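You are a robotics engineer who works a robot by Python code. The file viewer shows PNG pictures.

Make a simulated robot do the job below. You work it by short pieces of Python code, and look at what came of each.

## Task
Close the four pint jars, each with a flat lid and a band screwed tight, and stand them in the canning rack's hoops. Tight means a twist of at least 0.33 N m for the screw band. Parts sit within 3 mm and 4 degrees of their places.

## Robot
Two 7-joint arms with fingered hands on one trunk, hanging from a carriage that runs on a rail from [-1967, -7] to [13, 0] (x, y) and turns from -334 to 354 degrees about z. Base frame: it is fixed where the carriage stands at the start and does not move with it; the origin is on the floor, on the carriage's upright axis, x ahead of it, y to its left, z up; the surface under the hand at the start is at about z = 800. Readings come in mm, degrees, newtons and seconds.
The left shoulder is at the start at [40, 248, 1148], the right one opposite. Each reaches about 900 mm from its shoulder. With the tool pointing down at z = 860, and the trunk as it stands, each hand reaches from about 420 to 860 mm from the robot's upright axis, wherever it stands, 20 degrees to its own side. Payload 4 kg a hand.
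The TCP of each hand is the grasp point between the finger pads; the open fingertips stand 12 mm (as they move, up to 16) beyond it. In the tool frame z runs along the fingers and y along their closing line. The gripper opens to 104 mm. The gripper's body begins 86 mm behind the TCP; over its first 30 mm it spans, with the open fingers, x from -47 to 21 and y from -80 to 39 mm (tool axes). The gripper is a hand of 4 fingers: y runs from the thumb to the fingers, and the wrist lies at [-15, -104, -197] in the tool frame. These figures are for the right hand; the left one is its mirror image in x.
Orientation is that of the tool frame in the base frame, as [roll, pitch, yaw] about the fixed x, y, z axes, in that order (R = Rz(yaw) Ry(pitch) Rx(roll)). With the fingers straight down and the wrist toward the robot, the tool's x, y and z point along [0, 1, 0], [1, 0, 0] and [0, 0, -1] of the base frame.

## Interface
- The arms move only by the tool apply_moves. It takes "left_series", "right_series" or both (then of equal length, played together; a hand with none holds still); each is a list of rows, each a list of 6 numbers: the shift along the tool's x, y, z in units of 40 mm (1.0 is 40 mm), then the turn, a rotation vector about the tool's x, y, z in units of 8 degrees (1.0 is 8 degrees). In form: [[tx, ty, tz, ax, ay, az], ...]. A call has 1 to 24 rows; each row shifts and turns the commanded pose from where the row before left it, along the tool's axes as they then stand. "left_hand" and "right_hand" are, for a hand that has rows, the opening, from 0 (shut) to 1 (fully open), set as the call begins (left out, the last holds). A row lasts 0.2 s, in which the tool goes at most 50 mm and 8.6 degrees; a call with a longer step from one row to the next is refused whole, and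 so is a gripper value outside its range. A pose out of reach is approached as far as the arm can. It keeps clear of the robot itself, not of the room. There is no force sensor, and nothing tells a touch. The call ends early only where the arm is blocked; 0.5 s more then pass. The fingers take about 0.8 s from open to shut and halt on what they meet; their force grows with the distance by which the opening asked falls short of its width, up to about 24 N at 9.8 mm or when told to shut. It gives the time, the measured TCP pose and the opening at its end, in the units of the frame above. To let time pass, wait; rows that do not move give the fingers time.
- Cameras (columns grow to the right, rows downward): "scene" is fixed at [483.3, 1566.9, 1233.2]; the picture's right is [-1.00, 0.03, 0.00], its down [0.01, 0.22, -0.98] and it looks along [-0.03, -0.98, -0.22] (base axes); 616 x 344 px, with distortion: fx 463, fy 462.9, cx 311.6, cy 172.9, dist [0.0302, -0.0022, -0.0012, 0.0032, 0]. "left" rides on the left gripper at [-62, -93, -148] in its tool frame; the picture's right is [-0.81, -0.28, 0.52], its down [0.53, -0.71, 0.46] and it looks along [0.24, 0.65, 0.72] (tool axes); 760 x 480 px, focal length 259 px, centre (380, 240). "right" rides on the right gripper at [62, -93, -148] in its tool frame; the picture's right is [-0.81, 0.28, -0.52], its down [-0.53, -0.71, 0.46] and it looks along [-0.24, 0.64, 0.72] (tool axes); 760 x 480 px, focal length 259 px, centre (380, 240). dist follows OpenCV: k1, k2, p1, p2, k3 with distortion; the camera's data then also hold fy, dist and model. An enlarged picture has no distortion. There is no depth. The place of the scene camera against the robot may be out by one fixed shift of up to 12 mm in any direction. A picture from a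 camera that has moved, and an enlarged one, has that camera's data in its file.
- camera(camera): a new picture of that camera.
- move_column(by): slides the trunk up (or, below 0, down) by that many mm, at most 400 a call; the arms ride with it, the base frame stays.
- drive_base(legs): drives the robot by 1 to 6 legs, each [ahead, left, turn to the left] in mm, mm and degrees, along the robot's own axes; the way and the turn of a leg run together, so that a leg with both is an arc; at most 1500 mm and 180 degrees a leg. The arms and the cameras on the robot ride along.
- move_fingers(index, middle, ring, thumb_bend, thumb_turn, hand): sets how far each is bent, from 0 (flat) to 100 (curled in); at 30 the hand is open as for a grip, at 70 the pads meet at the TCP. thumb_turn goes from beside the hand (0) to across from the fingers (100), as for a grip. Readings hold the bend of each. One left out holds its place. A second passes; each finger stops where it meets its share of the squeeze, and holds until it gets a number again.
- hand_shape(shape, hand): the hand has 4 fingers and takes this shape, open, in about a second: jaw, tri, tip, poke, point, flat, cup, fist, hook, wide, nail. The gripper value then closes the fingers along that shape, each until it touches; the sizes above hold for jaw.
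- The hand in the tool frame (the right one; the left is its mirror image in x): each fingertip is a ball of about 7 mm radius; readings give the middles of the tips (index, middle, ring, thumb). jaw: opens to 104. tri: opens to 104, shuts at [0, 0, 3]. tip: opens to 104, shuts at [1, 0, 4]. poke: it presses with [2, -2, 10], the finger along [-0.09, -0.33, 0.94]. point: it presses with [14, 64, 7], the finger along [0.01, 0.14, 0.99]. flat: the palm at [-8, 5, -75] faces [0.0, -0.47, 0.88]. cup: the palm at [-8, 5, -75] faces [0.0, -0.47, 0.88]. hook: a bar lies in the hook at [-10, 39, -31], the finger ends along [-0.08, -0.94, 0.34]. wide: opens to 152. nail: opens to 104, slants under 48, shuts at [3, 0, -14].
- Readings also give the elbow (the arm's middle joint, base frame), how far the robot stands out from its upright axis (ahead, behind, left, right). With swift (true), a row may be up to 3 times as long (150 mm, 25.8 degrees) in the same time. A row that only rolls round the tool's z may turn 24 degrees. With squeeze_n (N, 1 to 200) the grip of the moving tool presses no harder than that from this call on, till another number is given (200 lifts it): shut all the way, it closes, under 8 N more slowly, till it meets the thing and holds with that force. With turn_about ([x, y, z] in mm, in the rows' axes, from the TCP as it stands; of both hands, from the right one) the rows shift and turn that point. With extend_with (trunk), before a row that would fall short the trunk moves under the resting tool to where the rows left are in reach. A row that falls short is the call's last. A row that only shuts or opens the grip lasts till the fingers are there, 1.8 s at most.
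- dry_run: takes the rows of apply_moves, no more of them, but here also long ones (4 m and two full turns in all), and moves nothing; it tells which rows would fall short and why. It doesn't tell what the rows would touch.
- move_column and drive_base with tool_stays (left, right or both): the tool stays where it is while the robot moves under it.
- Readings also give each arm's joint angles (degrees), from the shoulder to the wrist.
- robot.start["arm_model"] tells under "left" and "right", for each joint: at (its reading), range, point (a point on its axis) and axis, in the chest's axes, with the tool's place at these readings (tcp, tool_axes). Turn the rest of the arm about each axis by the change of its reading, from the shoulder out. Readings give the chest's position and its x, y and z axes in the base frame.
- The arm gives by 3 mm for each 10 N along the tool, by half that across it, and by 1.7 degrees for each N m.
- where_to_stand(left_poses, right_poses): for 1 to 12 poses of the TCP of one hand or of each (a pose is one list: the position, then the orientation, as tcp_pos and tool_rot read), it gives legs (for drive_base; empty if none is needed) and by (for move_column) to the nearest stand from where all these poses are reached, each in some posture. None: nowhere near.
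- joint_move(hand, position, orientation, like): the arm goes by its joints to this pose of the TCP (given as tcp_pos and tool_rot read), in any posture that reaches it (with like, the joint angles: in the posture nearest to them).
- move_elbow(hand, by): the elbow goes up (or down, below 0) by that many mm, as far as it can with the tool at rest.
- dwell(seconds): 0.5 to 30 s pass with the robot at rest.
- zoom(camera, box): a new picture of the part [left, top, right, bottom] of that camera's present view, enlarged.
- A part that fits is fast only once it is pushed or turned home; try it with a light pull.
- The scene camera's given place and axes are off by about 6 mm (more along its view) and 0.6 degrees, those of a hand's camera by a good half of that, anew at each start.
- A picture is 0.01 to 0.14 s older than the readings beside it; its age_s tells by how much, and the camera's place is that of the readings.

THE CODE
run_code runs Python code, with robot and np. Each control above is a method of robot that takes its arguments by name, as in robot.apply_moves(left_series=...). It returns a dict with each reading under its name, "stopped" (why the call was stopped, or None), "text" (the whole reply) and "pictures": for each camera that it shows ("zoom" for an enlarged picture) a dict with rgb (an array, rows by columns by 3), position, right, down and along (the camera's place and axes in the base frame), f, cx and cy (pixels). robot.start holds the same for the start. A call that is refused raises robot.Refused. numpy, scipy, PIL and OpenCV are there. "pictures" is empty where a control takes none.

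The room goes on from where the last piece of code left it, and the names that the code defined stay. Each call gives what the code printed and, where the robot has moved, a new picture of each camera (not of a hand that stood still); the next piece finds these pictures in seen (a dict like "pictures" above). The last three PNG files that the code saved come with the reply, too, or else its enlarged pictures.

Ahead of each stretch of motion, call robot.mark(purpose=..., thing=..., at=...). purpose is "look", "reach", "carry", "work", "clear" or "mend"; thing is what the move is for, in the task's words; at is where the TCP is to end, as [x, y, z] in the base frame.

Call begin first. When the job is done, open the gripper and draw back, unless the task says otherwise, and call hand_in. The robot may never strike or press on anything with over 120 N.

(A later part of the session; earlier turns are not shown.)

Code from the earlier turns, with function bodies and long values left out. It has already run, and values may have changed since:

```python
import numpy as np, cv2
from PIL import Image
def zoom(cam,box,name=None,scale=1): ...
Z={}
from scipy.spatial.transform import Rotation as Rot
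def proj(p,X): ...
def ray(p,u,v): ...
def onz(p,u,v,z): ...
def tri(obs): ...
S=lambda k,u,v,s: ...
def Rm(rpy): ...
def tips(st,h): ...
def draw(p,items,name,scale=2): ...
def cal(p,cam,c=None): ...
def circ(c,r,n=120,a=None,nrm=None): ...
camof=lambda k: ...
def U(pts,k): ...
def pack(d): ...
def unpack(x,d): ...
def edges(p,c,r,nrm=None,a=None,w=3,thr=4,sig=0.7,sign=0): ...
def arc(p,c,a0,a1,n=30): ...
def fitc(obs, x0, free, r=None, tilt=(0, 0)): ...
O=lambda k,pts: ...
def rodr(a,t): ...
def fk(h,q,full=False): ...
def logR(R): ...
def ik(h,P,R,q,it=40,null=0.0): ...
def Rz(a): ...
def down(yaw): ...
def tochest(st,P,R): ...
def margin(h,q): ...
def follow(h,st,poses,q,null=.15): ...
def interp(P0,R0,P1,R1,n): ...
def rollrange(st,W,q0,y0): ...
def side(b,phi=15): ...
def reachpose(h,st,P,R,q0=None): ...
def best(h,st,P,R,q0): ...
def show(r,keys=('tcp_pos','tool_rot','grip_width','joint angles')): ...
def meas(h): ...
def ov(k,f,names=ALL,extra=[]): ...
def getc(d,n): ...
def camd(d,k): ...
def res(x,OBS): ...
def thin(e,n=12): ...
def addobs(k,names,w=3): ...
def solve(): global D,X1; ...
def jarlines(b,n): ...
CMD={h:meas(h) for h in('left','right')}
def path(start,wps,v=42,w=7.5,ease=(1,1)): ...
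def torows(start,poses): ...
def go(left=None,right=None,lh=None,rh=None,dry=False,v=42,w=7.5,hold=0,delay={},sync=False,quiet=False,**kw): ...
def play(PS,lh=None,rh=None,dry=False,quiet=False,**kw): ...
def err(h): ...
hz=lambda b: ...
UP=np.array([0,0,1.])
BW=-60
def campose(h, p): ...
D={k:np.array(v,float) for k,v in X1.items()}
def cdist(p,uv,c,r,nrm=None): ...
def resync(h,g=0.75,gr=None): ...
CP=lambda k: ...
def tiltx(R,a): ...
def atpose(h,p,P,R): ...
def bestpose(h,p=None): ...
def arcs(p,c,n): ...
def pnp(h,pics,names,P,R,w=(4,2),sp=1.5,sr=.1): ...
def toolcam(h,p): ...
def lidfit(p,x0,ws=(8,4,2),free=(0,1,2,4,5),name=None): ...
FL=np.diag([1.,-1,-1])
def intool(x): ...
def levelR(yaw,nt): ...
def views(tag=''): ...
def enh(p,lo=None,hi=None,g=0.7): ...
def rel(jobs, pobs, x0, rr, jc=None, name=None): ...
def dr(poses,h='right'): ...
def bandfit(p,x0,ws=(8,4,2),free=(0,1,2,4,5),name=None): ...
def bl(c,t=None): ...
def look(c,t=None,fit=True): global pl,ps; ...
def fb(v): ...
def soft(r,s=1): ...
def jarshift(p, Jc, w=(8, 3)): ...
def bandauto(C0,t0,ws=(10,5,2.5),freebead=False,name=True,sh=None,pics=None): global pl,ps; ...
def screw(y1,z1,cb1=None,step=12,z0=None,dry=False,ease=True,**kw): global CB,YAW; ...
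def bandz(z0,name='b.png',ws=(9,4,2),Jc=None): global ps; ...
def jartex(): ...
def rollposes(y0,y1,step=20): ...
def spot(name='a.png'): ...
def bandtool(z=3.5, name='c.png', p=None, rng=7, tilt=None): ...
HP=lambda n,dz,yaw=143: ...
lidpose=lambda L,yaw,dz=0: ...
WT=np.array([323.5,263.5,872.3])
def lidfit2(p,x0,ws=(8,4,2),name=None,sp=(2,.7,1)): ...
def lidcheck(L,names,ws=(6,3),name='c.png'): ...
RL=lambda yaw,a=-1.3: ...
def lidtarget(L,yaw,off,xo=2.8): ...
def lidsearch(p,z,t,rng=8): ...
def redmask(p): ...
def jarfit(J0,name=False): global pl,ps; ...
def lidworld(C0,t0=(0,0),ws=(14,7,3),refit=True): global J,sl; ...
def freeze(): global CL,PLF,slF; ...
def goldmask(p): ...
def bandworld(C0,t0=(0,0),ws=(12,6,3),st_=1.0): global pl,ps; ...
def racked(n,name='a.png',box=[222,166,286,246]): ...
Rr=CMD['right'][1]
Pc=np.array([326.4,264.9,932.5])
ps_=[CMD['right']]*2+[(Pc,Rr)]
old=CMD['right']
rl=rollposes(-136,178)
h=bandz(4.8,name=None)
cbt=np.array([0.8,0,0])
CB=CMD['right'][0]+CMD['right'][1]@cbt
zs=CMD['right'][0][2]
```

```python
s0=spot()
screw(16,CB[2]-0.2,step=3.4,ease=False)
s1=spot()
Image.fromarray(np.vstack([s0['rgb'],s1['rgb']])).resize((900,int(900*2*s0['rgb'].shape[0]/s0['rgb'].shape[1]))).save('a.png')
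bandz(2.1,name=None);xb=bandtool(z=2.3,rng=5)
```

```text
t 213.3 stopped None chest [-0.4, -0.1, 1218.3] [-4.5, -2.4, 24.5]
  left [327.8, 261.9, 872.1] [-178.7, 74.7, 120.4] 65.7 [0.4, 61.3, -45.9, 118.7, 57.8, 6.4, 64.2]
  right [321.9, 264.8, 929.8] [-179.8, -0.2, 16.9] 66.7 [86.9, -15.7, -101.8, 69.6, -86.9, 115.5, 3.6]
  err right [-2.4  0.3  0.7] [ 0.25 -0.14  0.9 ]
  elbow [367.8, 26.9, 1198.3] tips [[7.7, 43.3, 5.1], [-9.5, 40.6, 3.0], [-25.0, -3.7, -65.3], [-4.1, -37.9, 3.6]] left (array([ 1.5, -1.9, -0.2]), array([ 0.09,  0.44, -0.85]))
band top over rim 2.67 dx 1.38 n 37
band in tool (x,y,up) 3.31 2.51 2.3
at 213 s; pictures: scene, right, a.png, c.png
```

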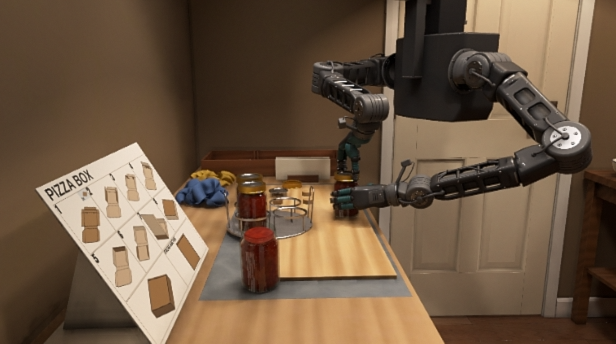

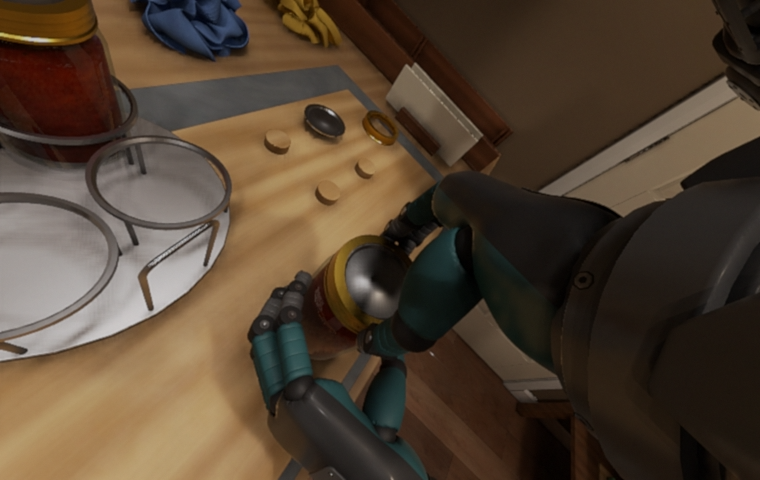

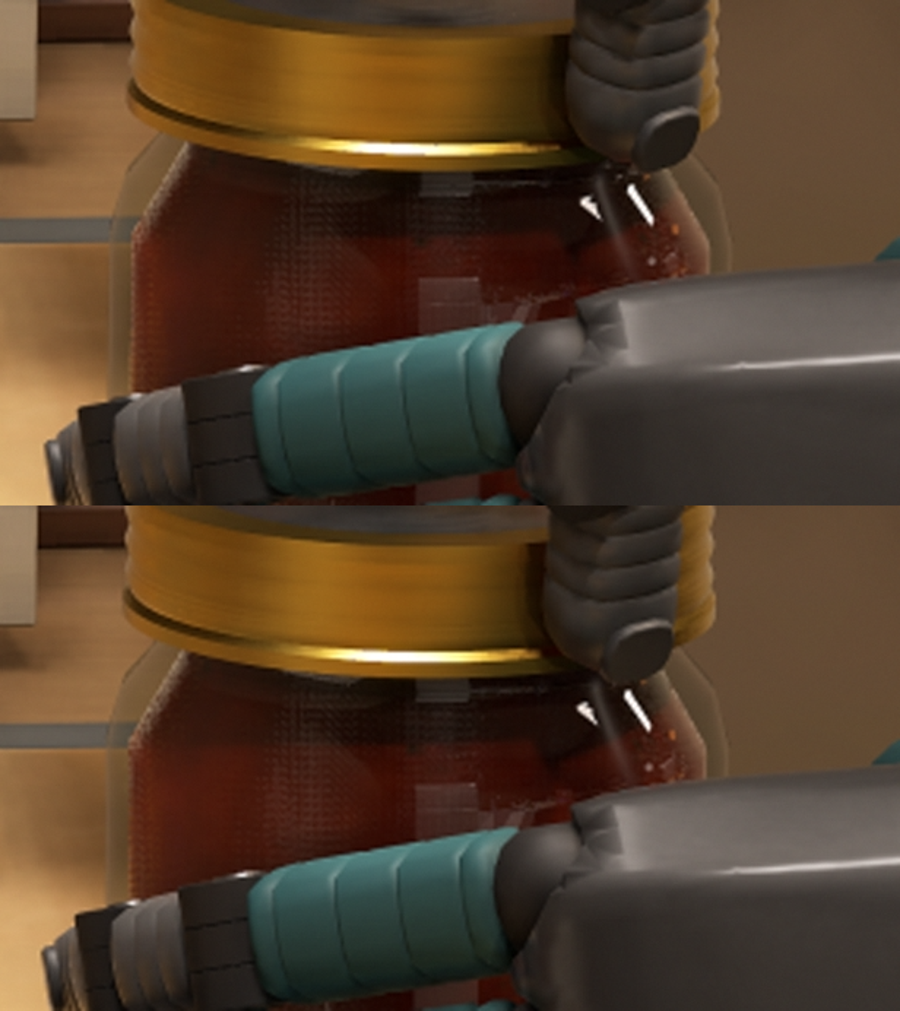

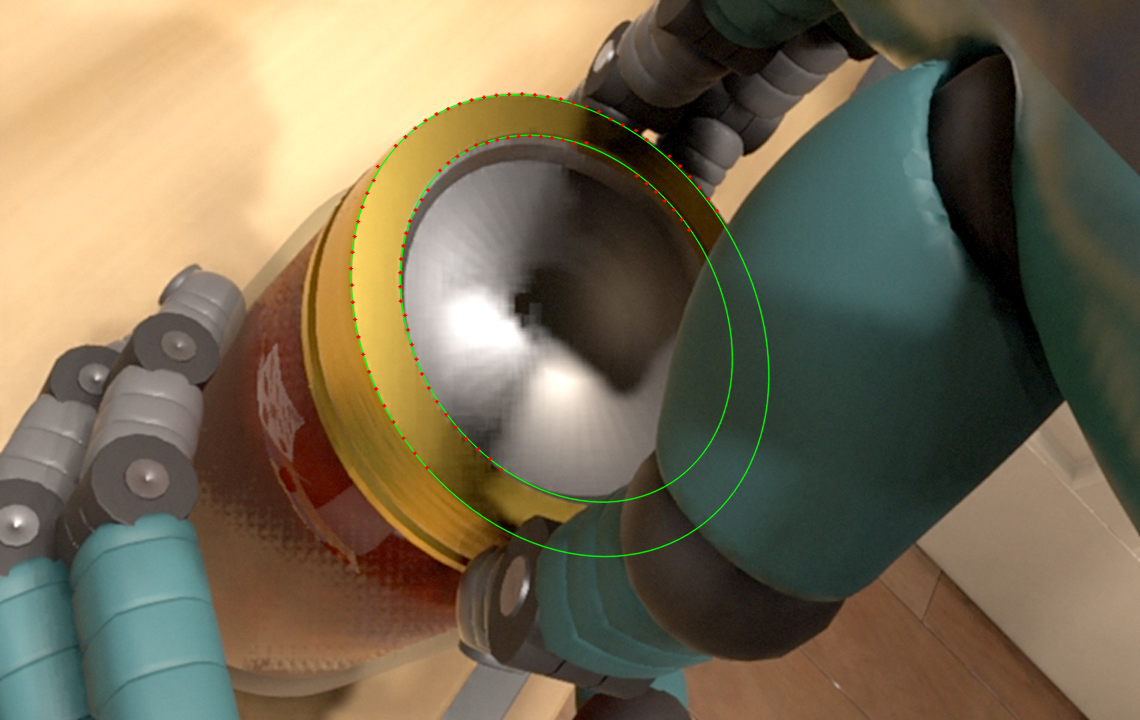

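```python
s0=s1
screw(10,CB[2]-0.1,step=3,ease=False)
s1=spot()
Image.fromarray(np.vstack([s0['rgb'],s1['rgb']])).resize((900,int(900*2*s0['rgb'].shape[0]/s0['rgb'].shape[1]))).save('a.png')
bandz(2.3,name=None);xb=bandtool(z=2.3,rng=7)
```

```text
t 214.2 stopped None chest [-1.0, 0.5, 1215.5] [-4.5, -2.4, 24.5]
  left [327.8, 262.1, 872.2] [-178.5, 74.7, 120.2] 64.9 [0.9, 61.9, -46.0, 119.2, 58.1, 6.1, 64.5]
  right [321.6, 265.2, 929.7] [-179.7, 0.1, 11.6] 65.3 [87.7, -16.1, -102.1, 67.6, -83.1, 115.0, 7.5]
  err right [-2.7  0.6  0.7] [0.28 0.15 1.6 ]
  elbow [364.3, 27.5, 1195.1] tips [[7.7, 43.3, 5.1], [-8.2, 40.2, 3.6], [-25.0, -3.7, -65.3], [-4.1, -37.9, 3.6]] left (array([ 1.5, -1.7, -0.1]), array([ 0.06,  0.49, -1.25]))
band top over rim 2.63 dx 2.32 n 40
band in tool (x,y,up) 4.98 2.12 2.3
at 214 s; pictures: scene, right, a.png, c.png
```

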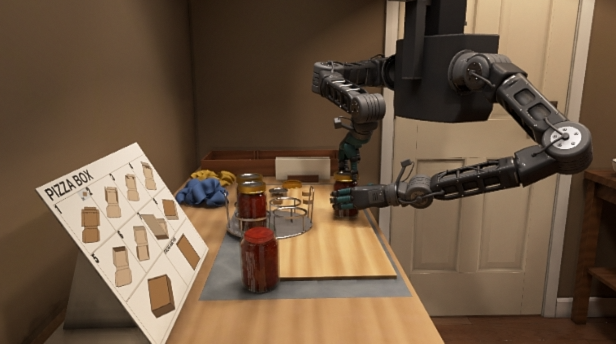

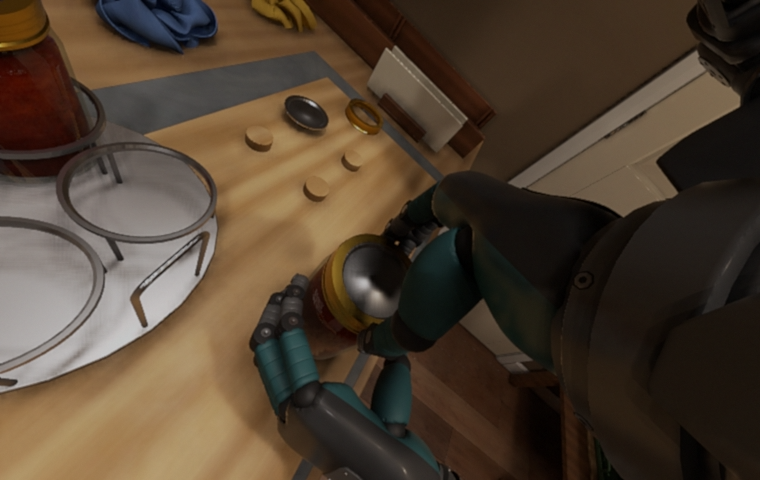

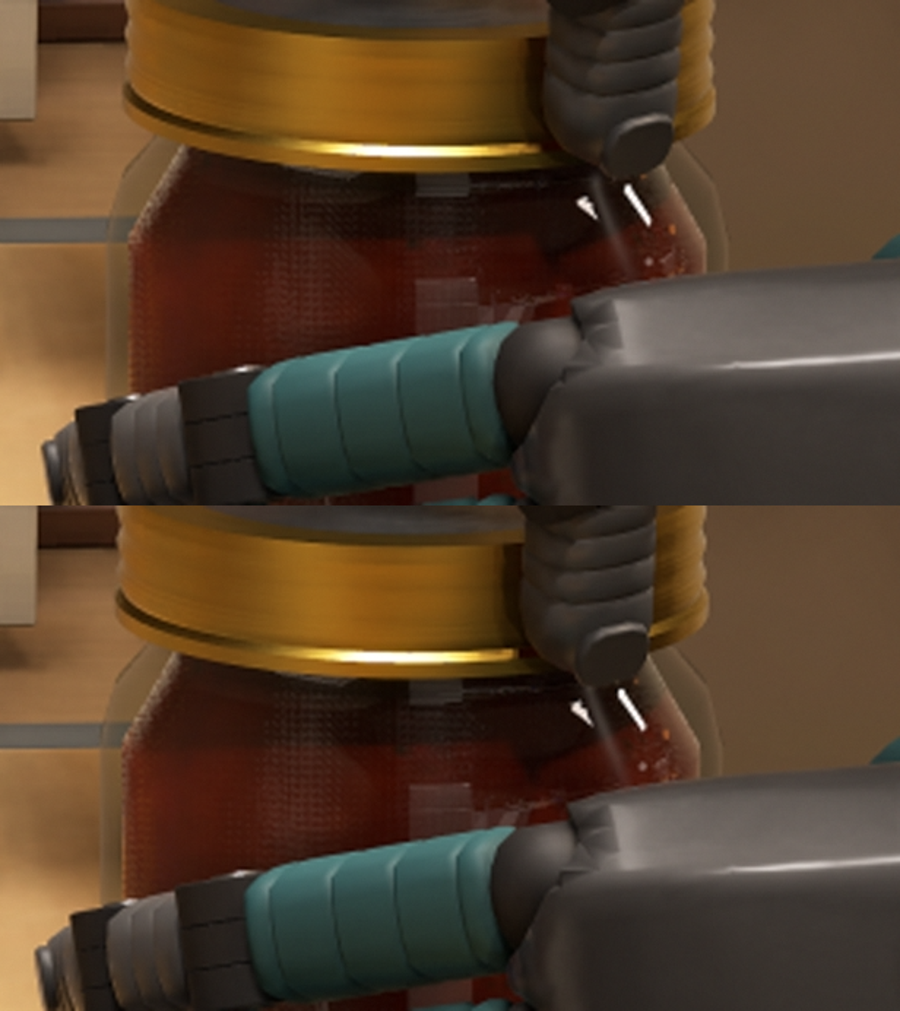

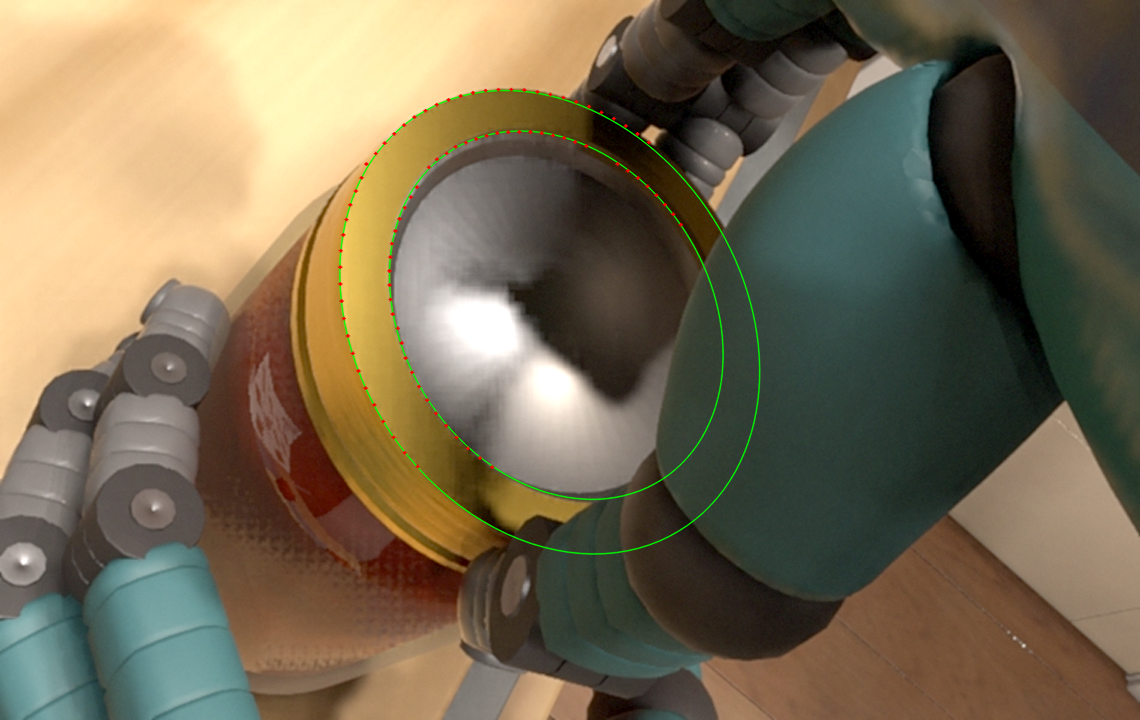

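```python
robot.mark(purpose='reach',thing='jar 3 by its band, for racking',at=[325.8,264.8,929.8])
Rr=CMD['right'][1];Pc=np.array([325.8,264.8,929.8])
ps_=[CMD['right']]*2+[(Pc,Rr)]
old=CMD['right'];CMD['right']=(Pc,Rr);rl=rollposes(10,143);CMD['right']=old
play({'right':ps_+rl},rh=0.95)
YAW=143
xb=bandtool(z=2.5,rng=5);h=bandz(2.2);print(err('left'))
```

```text
t 218.0 stopped None chest [-0.6, -0.8, 1219.3] [-4.5, -2.4, 24.5]
  left [327.6, 262.9, 871.0] [179.8, 74.6, 119.7] 65.4 [-1.5, 60.6, -44.0, 118.6, 58.1, 6.3, 62.9]
  right [325.3, 265.2, 930.9] [179.8, 0.0, 143.1] 97.1 [91.8, 13.9, -106.2, 115.5, -133.9, 68.4, -93.6]
  err right [-0.5  0.4  1.1] [ 0.16 -0.12  0.1 ]
band in tool (x,y,up) 0.75 0.59 2.5
band top over rim 2.2 dx 0.64 n 39
(array([ 1.3, -0.9, -1.3]), array([ 0.37,  0.15, -0.11]))
at 218 s; pictures: scene, right, c.png, b.png
```

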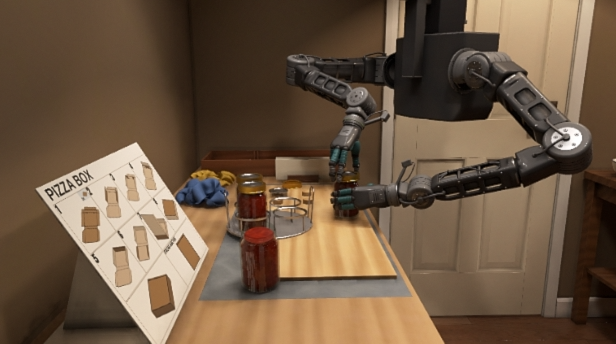

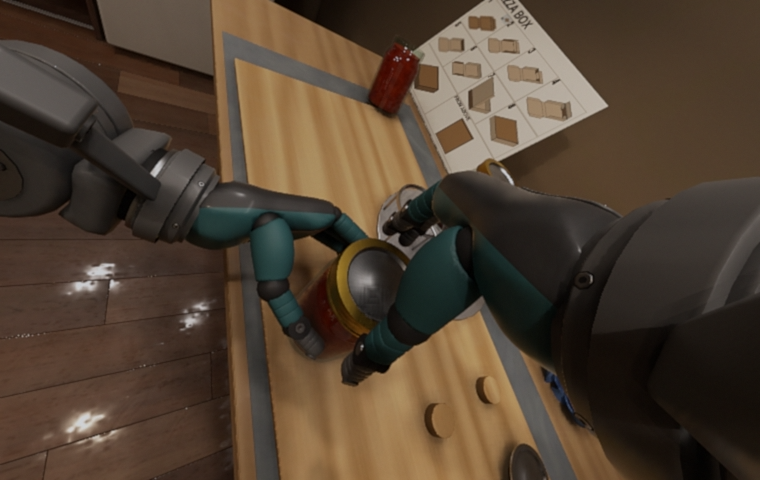

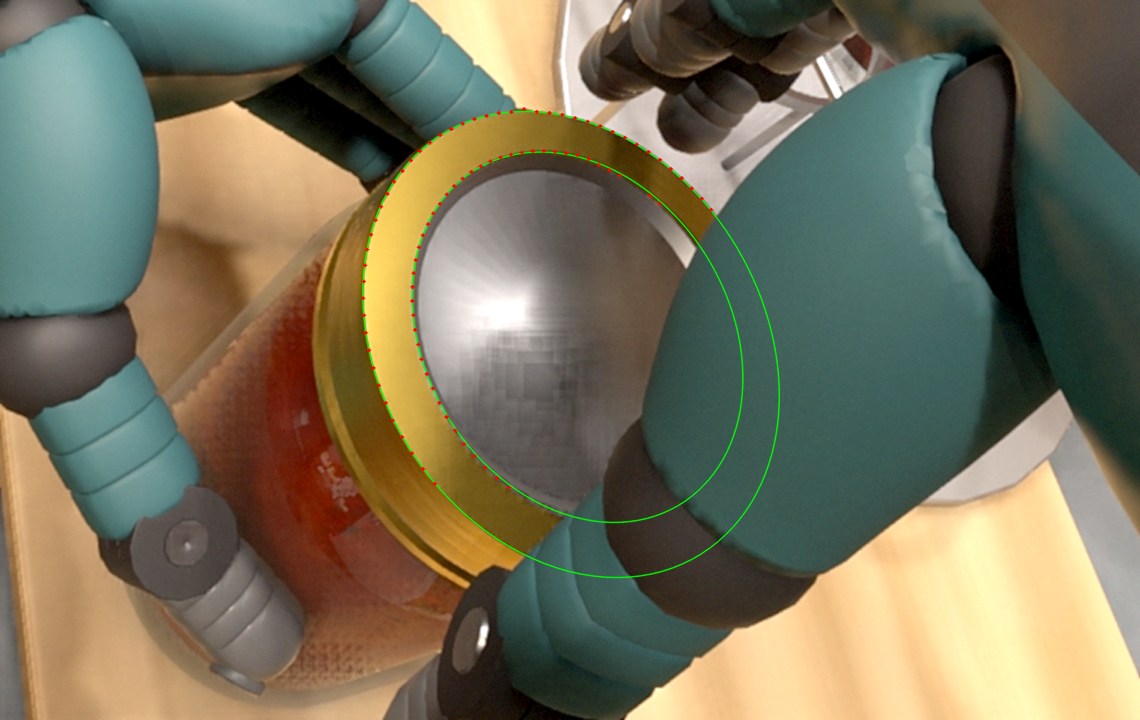

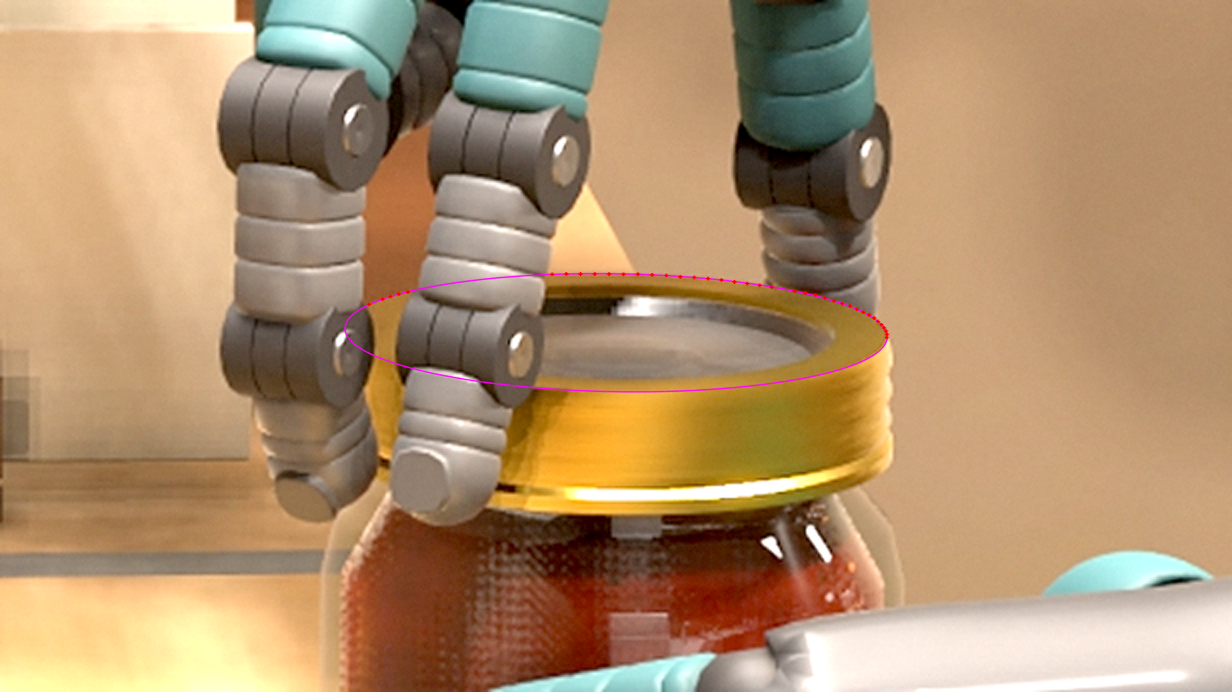

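```python
go(right=[CMD['right']],rh=0.0,squeeze_n=200,hold=4)
robot.mark(purpose='carry',thing='jar 3 to the canning rack hoop',at=[504.3,292.6,934.5])
Pl,Rl=CMD['left'];Pr,Rr=CMD['right']
ZG=Pr[2]
lp=[CMD['left']]*4+path(CMD['left'],[(Pl-85*hz(BW),Rl)],30,7.5)[1](5)
rp=[CMD['right']]*6+path(CMD['right'],[(Pr+20*UP,Rr)],10,7.5)[1](3)
play({'left':lp,'right':rp},lh=1.0)
xb=bandtool(z=2.0,rng=5)
p=zoom('scene',[305,130,395,220],'a.png')
nA=np.array([0,np.sin(np.radians(12.4)),np.cos(np.radians(12.4))]);bA=np.array([547.5,691.5,805.7])
Z['rv']=zoom('right',[360,25,460,135]);draw(enh(CP('rv')),jarlines(bA,nA),'b.png',1.3)
```

```text
t 220.1 stopped None chest [-0.6, -0.7, 1219.3] [-4.5, -2.4, 24.5]
  left [327.6, 263.0, 871.0] [179.8, 74.6, 119.7] 65.4 [-1.5, 60.6, -44.1, 118.6, 58.1, 6.3, 62.9]
  right [325.1, 265.3, 930.7] [179.8, 0.0, 143.0] 65.1 [91.8, 13.8, -106.2, 115.5, -133.8, 68.4, -93.6]
  err right [-0.7  0.5  0.9] [ 0.16 -0.12  0.  ]
t 227.1 stopped None chest [-1.0, -0.9, 1219.2] [-4.5, -2.4, 24.5]
  left [284.4, 337.2, 872.1] [-178.4, 74.9, 121.4] 98.5 [7.1, 76.8, -56.5, 116.3, 49.2, 21.8, 81.9]
  right [324.9, 264.4, 951.6] [179.8, 0.0, 143.0] 65.1 [93.6, 14.4, -104.3, 116.4, -131.1, 69.4, -94.6]
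  err left [ 0.6 -0.2 -0.2] [-0.13  0.41 -0.15]
  err right [-0.9 -0.4  1.8] [ 0.16 -0.12  0.  ]
band in tool (x,y,up) 0.59 0.44 2.0
at 227 s; pictures: scene, right, left, c.png, a.png, b.png
```

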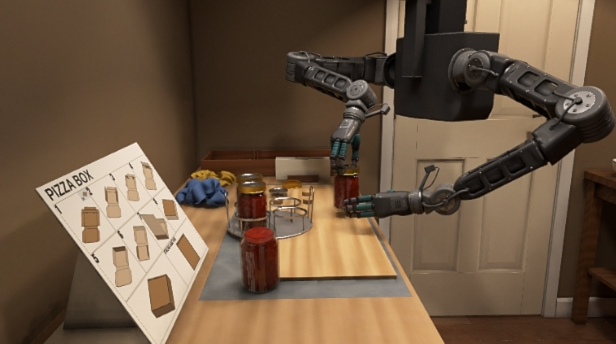

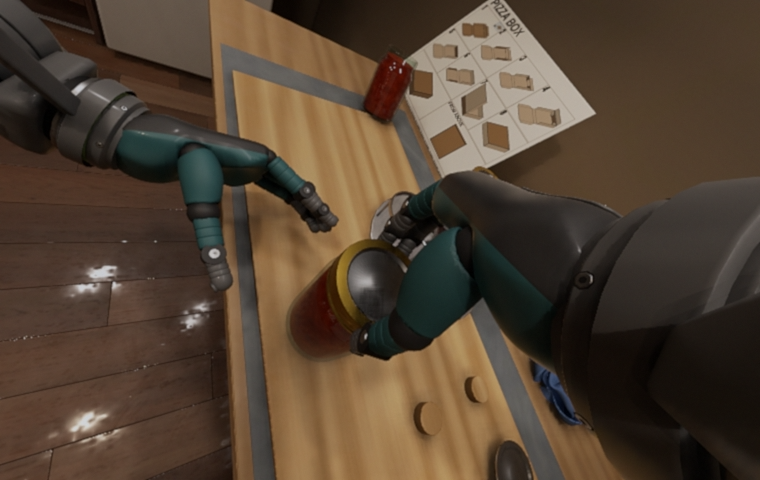

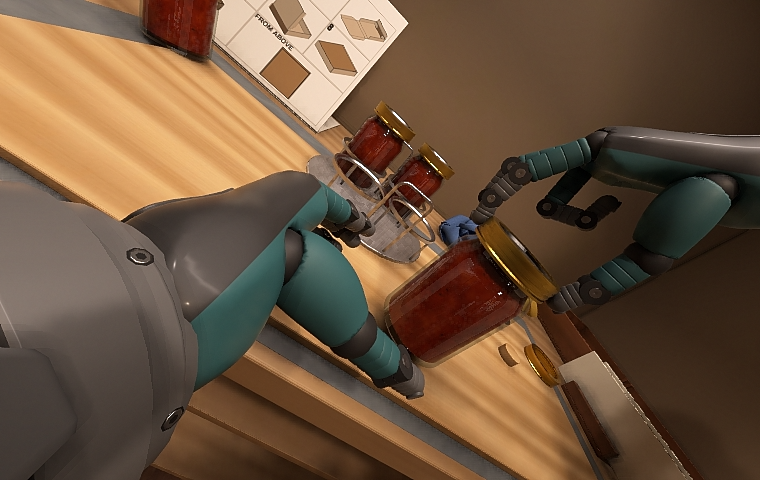

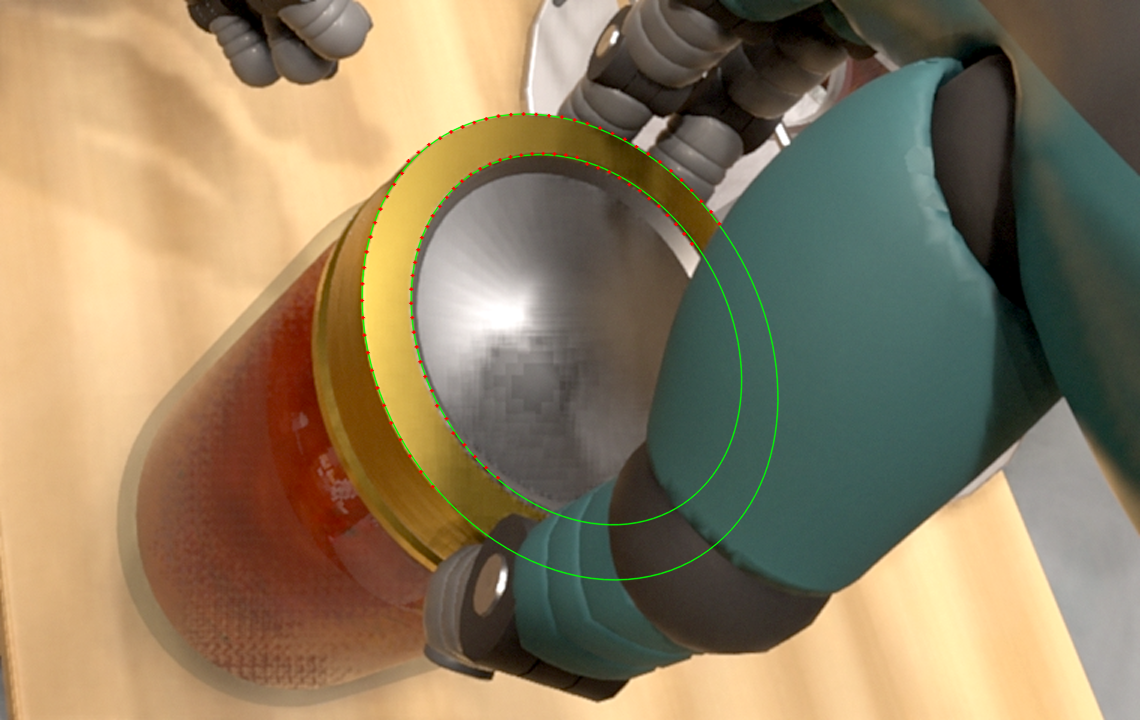

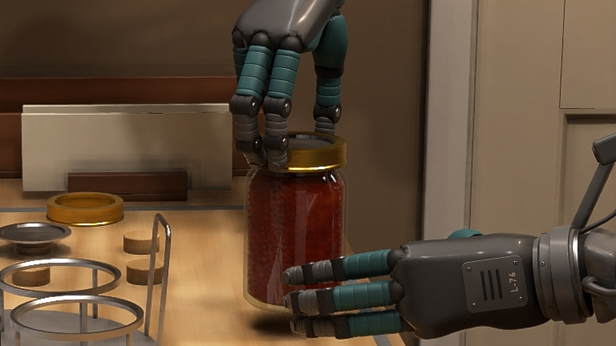

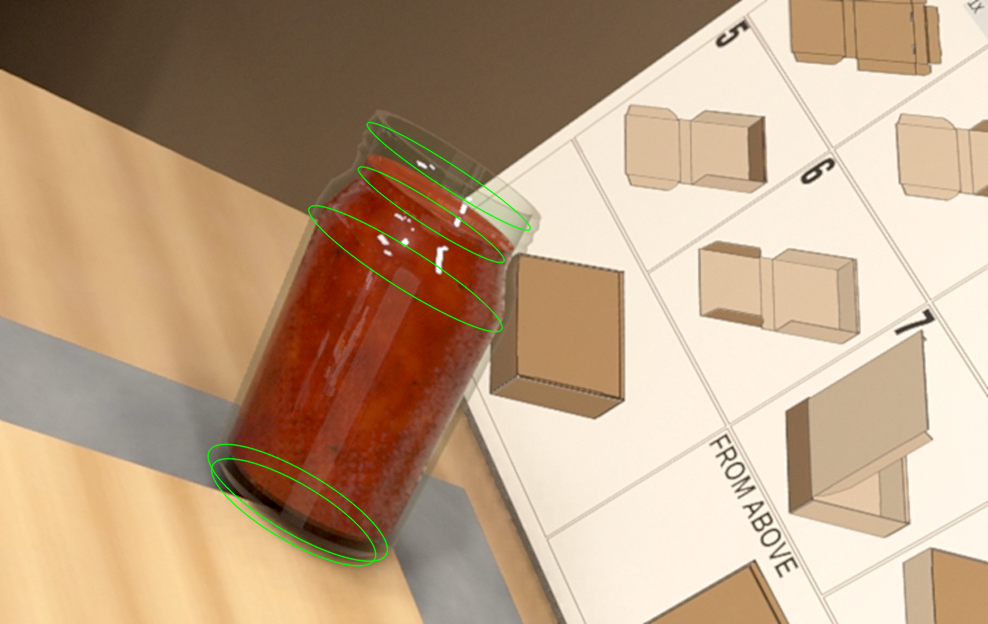

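```python
jt=np.array([0.6,0.44,0])
wr=[(np.r_[334,267,ZG+98],down(143)),(np.r_[400,277,ZG+127],down(143)),(HP('H3',124)+[-30,-4,0],down(143)),(HP('H3',90)+[0,-0.8,0],down(143)),(HP('H3',60)+[0,-0.8,0],down(143))]
RT=Rot.from_euler('x',-12.4,degrees=True).as_matrix()
bAp=3;JgA=bA+66*nA;RA=RT@side(bAp);aA=RT@hz(bAp);print(JgA)
wl=[(np.r_[292,460,878.],side(-42)),(np.r_[370,630,880.],Rot.from_euler('x',-6,degrees=True).as_matrix()@side(-12)),(JgA-80*aA,RA)]
PS=go(left=wl,right=wr,dry=True,v=32,w=7.5,sync=True)
print(np.c_[[p[0] for p in PS['left']],[p[0] for p in PS['right']]].round(0))
dr([PS['left'][4],PS['left'][8],PS['left'][-1],(JgA,RA),(JgA+[-3,-8,25],side(bAp)),(np.r_[410,560,894.],side(-22)),(np.r_[340,400,894.],side(-46)),(WT,side(BW))],'left')
```

```text
[547.5  705.67 870.16]
left 14 rows: every row is in reach
left fingertips at the last pose, as now bent (base frame): [[470.0, 760.0, 861.0], [467.0, 756.0, 844.0], [459.0, 753.0, 829.0], [473.0, 643.0, 881.0]]
right 14 rows: every row is in reach
right fingertips at the last pose, as now bent (base frame): [[522.0, 329.0, 987.0], [536.0, 318.0, 987.0], [521.0, 272.0, 1056.0], [480.0, 258.0, 988.0]]
[[ 284.  352.  873.  326.  265.  962.]
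 [ 285.  381.  875.  327.  265.  986.]
 [ 288.  416.  877.  330.  266. 1010.]
 [ 291.  451.  878.  334.  267. 1028.]
 [ 296.  485.  878.  349.  270. 1042.]
 [ 307.  519.  879.  376.  273. 1053.]
 [ 322.  553.  879.  402.  277. 1057.]
 [ 339.  586.  880.  428.  281. 1056.]
 [ 359.  615.  880.  453.  285. 1055.]
 [ 379.  641.  880.  475.  288. 1054.]
 [ 405.  663.  878.  496.  290. 1038.]
 [ 435.  684.  875.  504.  291. 1015.]
 [ 456.  696.  872.  504.  291.  999.]
 [ 468.  702.  871.  504.  291.  990.]]
every row is in reach
at 227 s; pictures: scene
```

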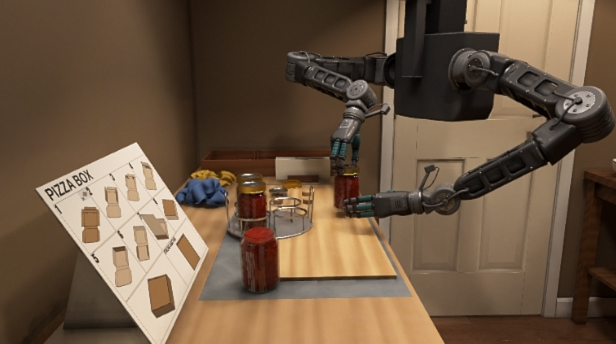

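```python
play(PS)
xb=bandtool(z=2.0,rng=4,name=None)
P,R=meas('right');c=P+R@(FL@xb[:3]);print('band top',c,'hoop',D['H3'])
H=np.r_[D['H3'],857.4];b=np.r_[D['H3'],c[2]-125]
Z['sv']=zoom('scene',[255,152,319,222]);Z['rv']=zoom('right',[255,225,420,390]);Z['lv']=zoom('left',[330,170,560,400])
for k,f in(('sv','a.png'),('rv','c.png')):
    draw(enh(CP(k)),jarlines(b,UP)[:3]+bl(b+124*UP)+[('line',circ(H,41.7),(0,255,255))],f,1.5 if k!='sv' else 2.2)
draw(enh(CP('lv')),jarlines(bA,nA),'b.png',1.5)
```

```text
t 231.1 stopped None chest [-1.0, -0.9, 1219.2] [-4.5, -2.4, 24.5]
  left [467.8, 702.1, 869.5] [-141.4, 70.0, -140.1] 98.5 [35.8, 52.7, -54.9, 74.4, 161.7, 27.8, 2.5]
  right [504.1, 290.2, 992.7] [179.8, 0.0, 143.0] 63.2 [93.6, 20.1, -98.8, 92.1, -116.4, 57.2, -126.0]
  err left [ 0.2  0.5 -1.6] [ 0.05  0.22 -0.09]
  err right [-0.4 -0.8  2.9] [ 0.16 -0.12  0.  ]
band in tool (x,y,up) 0.73 0.23 2.0
band top [503.65 290.81 994.7 ] hoop [504.26 292.56]
at 231 s; pictures: scene, right, left, a.png, c.png, b.png
```

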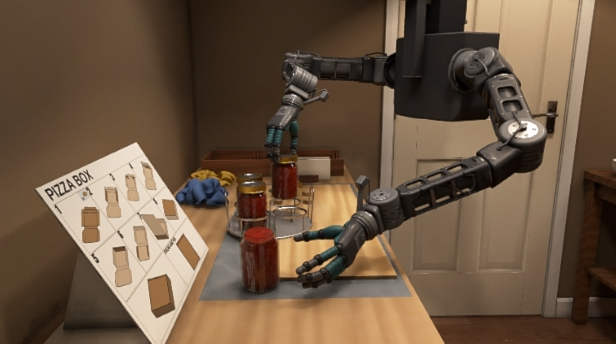

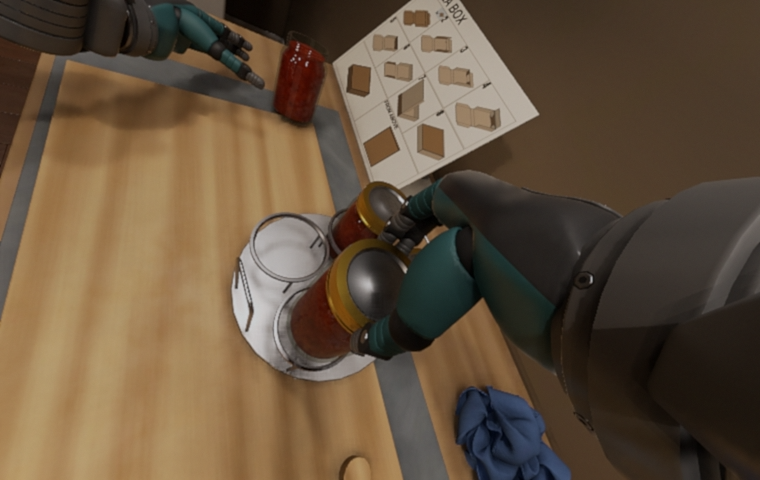

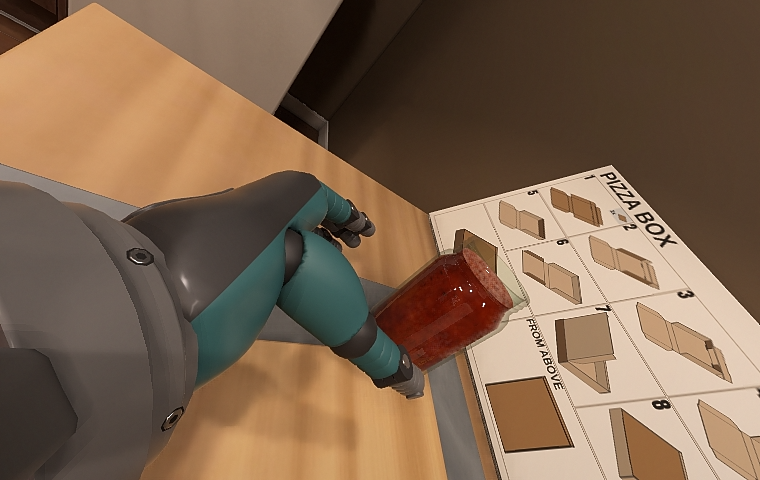

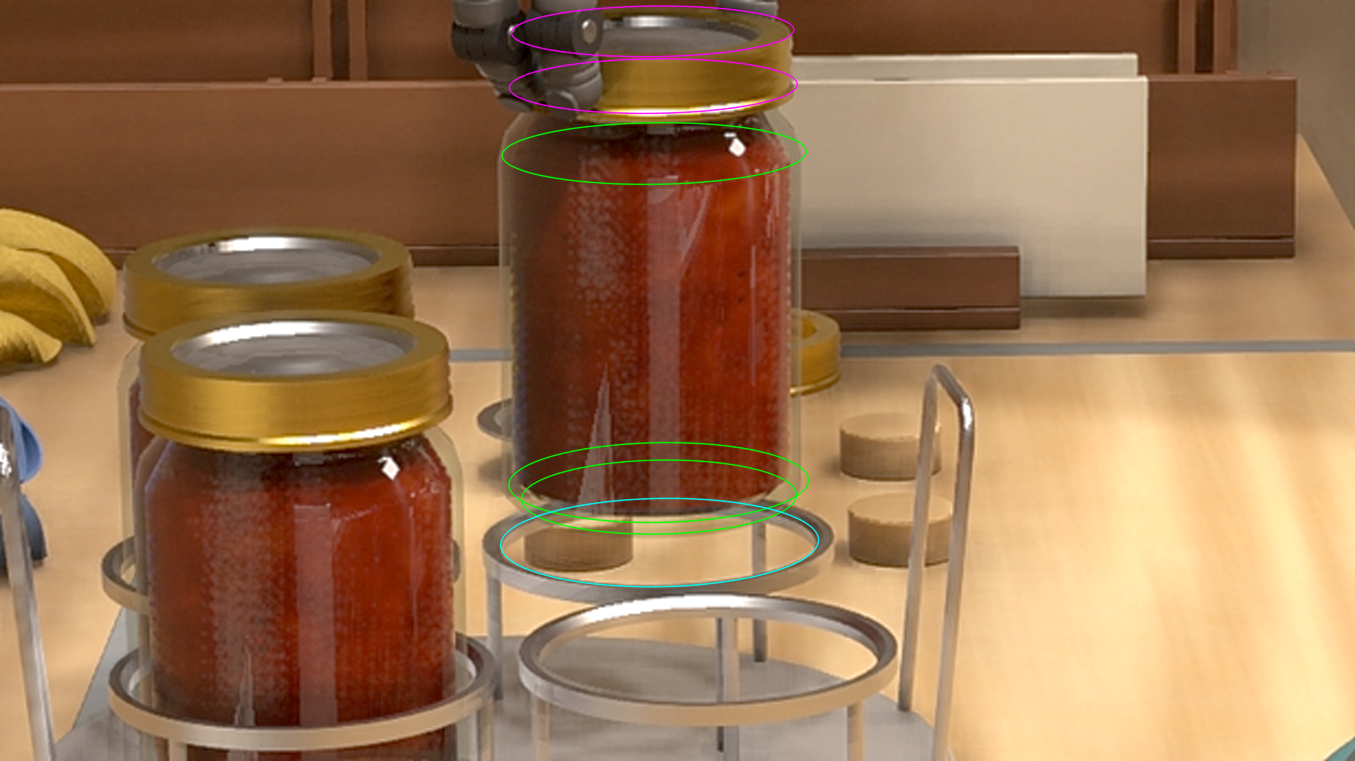

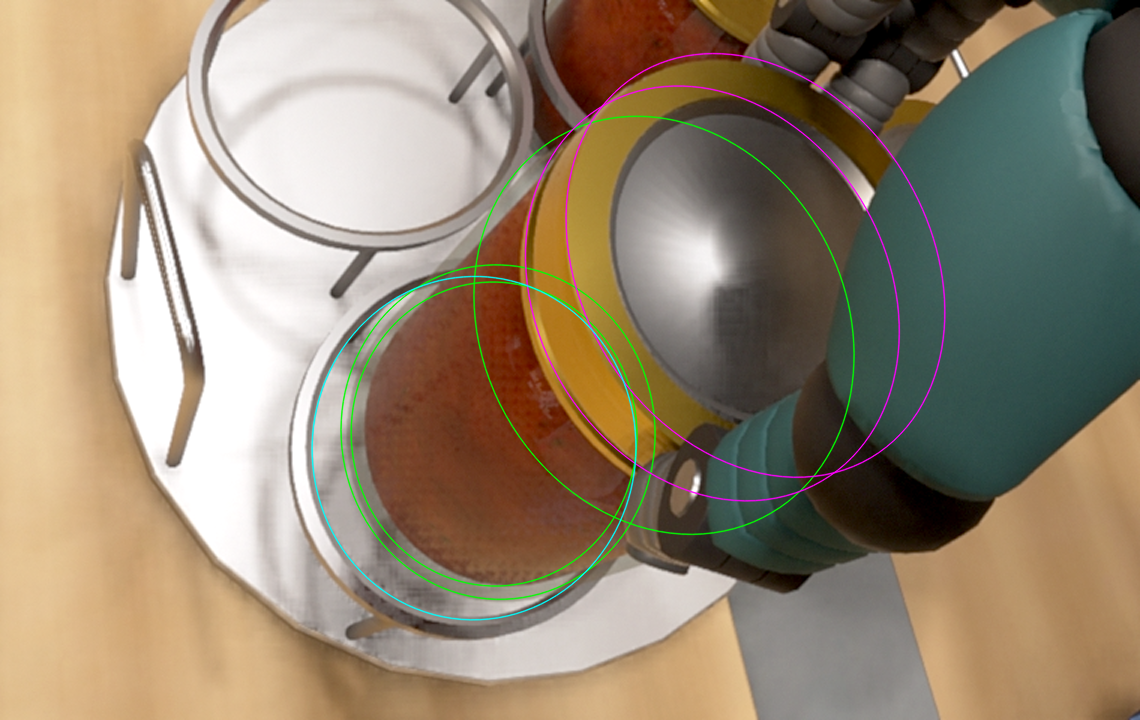

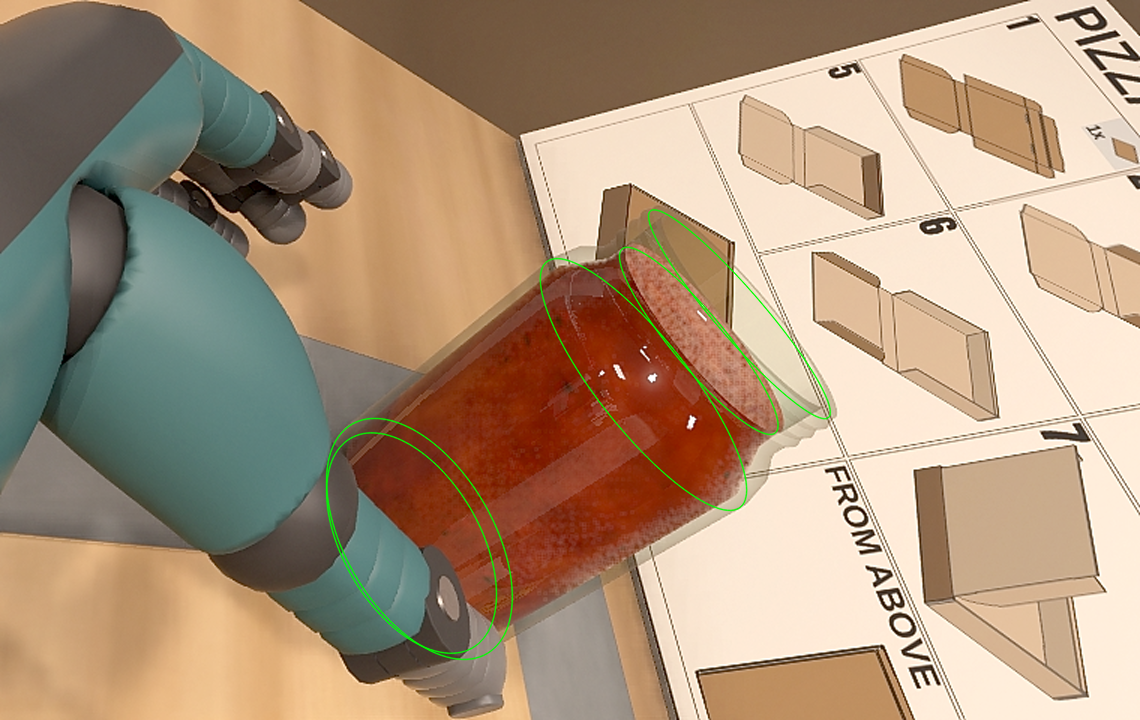

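```python
P0,R0=CMD['right']
go(right=[(P0+[-1.7,0.3,-9],R0),(np.r_[P0[0]-1.7,P0[1]+0.3,933.6],R0)],left=[(JgA+0.5*aA+2*UP,RA,14)],v=11)
racked('H3',box=[255,166,319,246])
Z['lv']=zoom('left',[270,160,510,400]);draw(enh(CP('lv')),jarlines(bA,nA),'b.png',1.5)
Z['sv']=zoom('scene',[225,215,345,305]);draw(enh(CP('sv')),jarlines(bA,nA),'c.png',1.8)
```

```text
t 233.2 stopped None chest [0.2, -0.6, 1218.4] [-4.5, -2.4, 24.5]
  left [548.7, 704.6, 870.0] [-141.4, 70.0, -140.1] 98.5 [48.7, 39.4, -62.1, 54.7, 163.7, 23.5, -0.1]
  right [501.9, 291.1, 935.7] [179.8, 0.0, 143.0] 62.6 [89.1, 19.2, -101.7, 90.7, -122.2, 53.5, -123.1]
  err left [ 0.7 -1.1 -2.2] [ 0.05  0.22 -0.09]
  err right [-0.9 -0.2  2.1] [ 0.16 -0.12  0.  ]
at 233 s; pictures: scene, right, left, a.png, b.png, c.png
```

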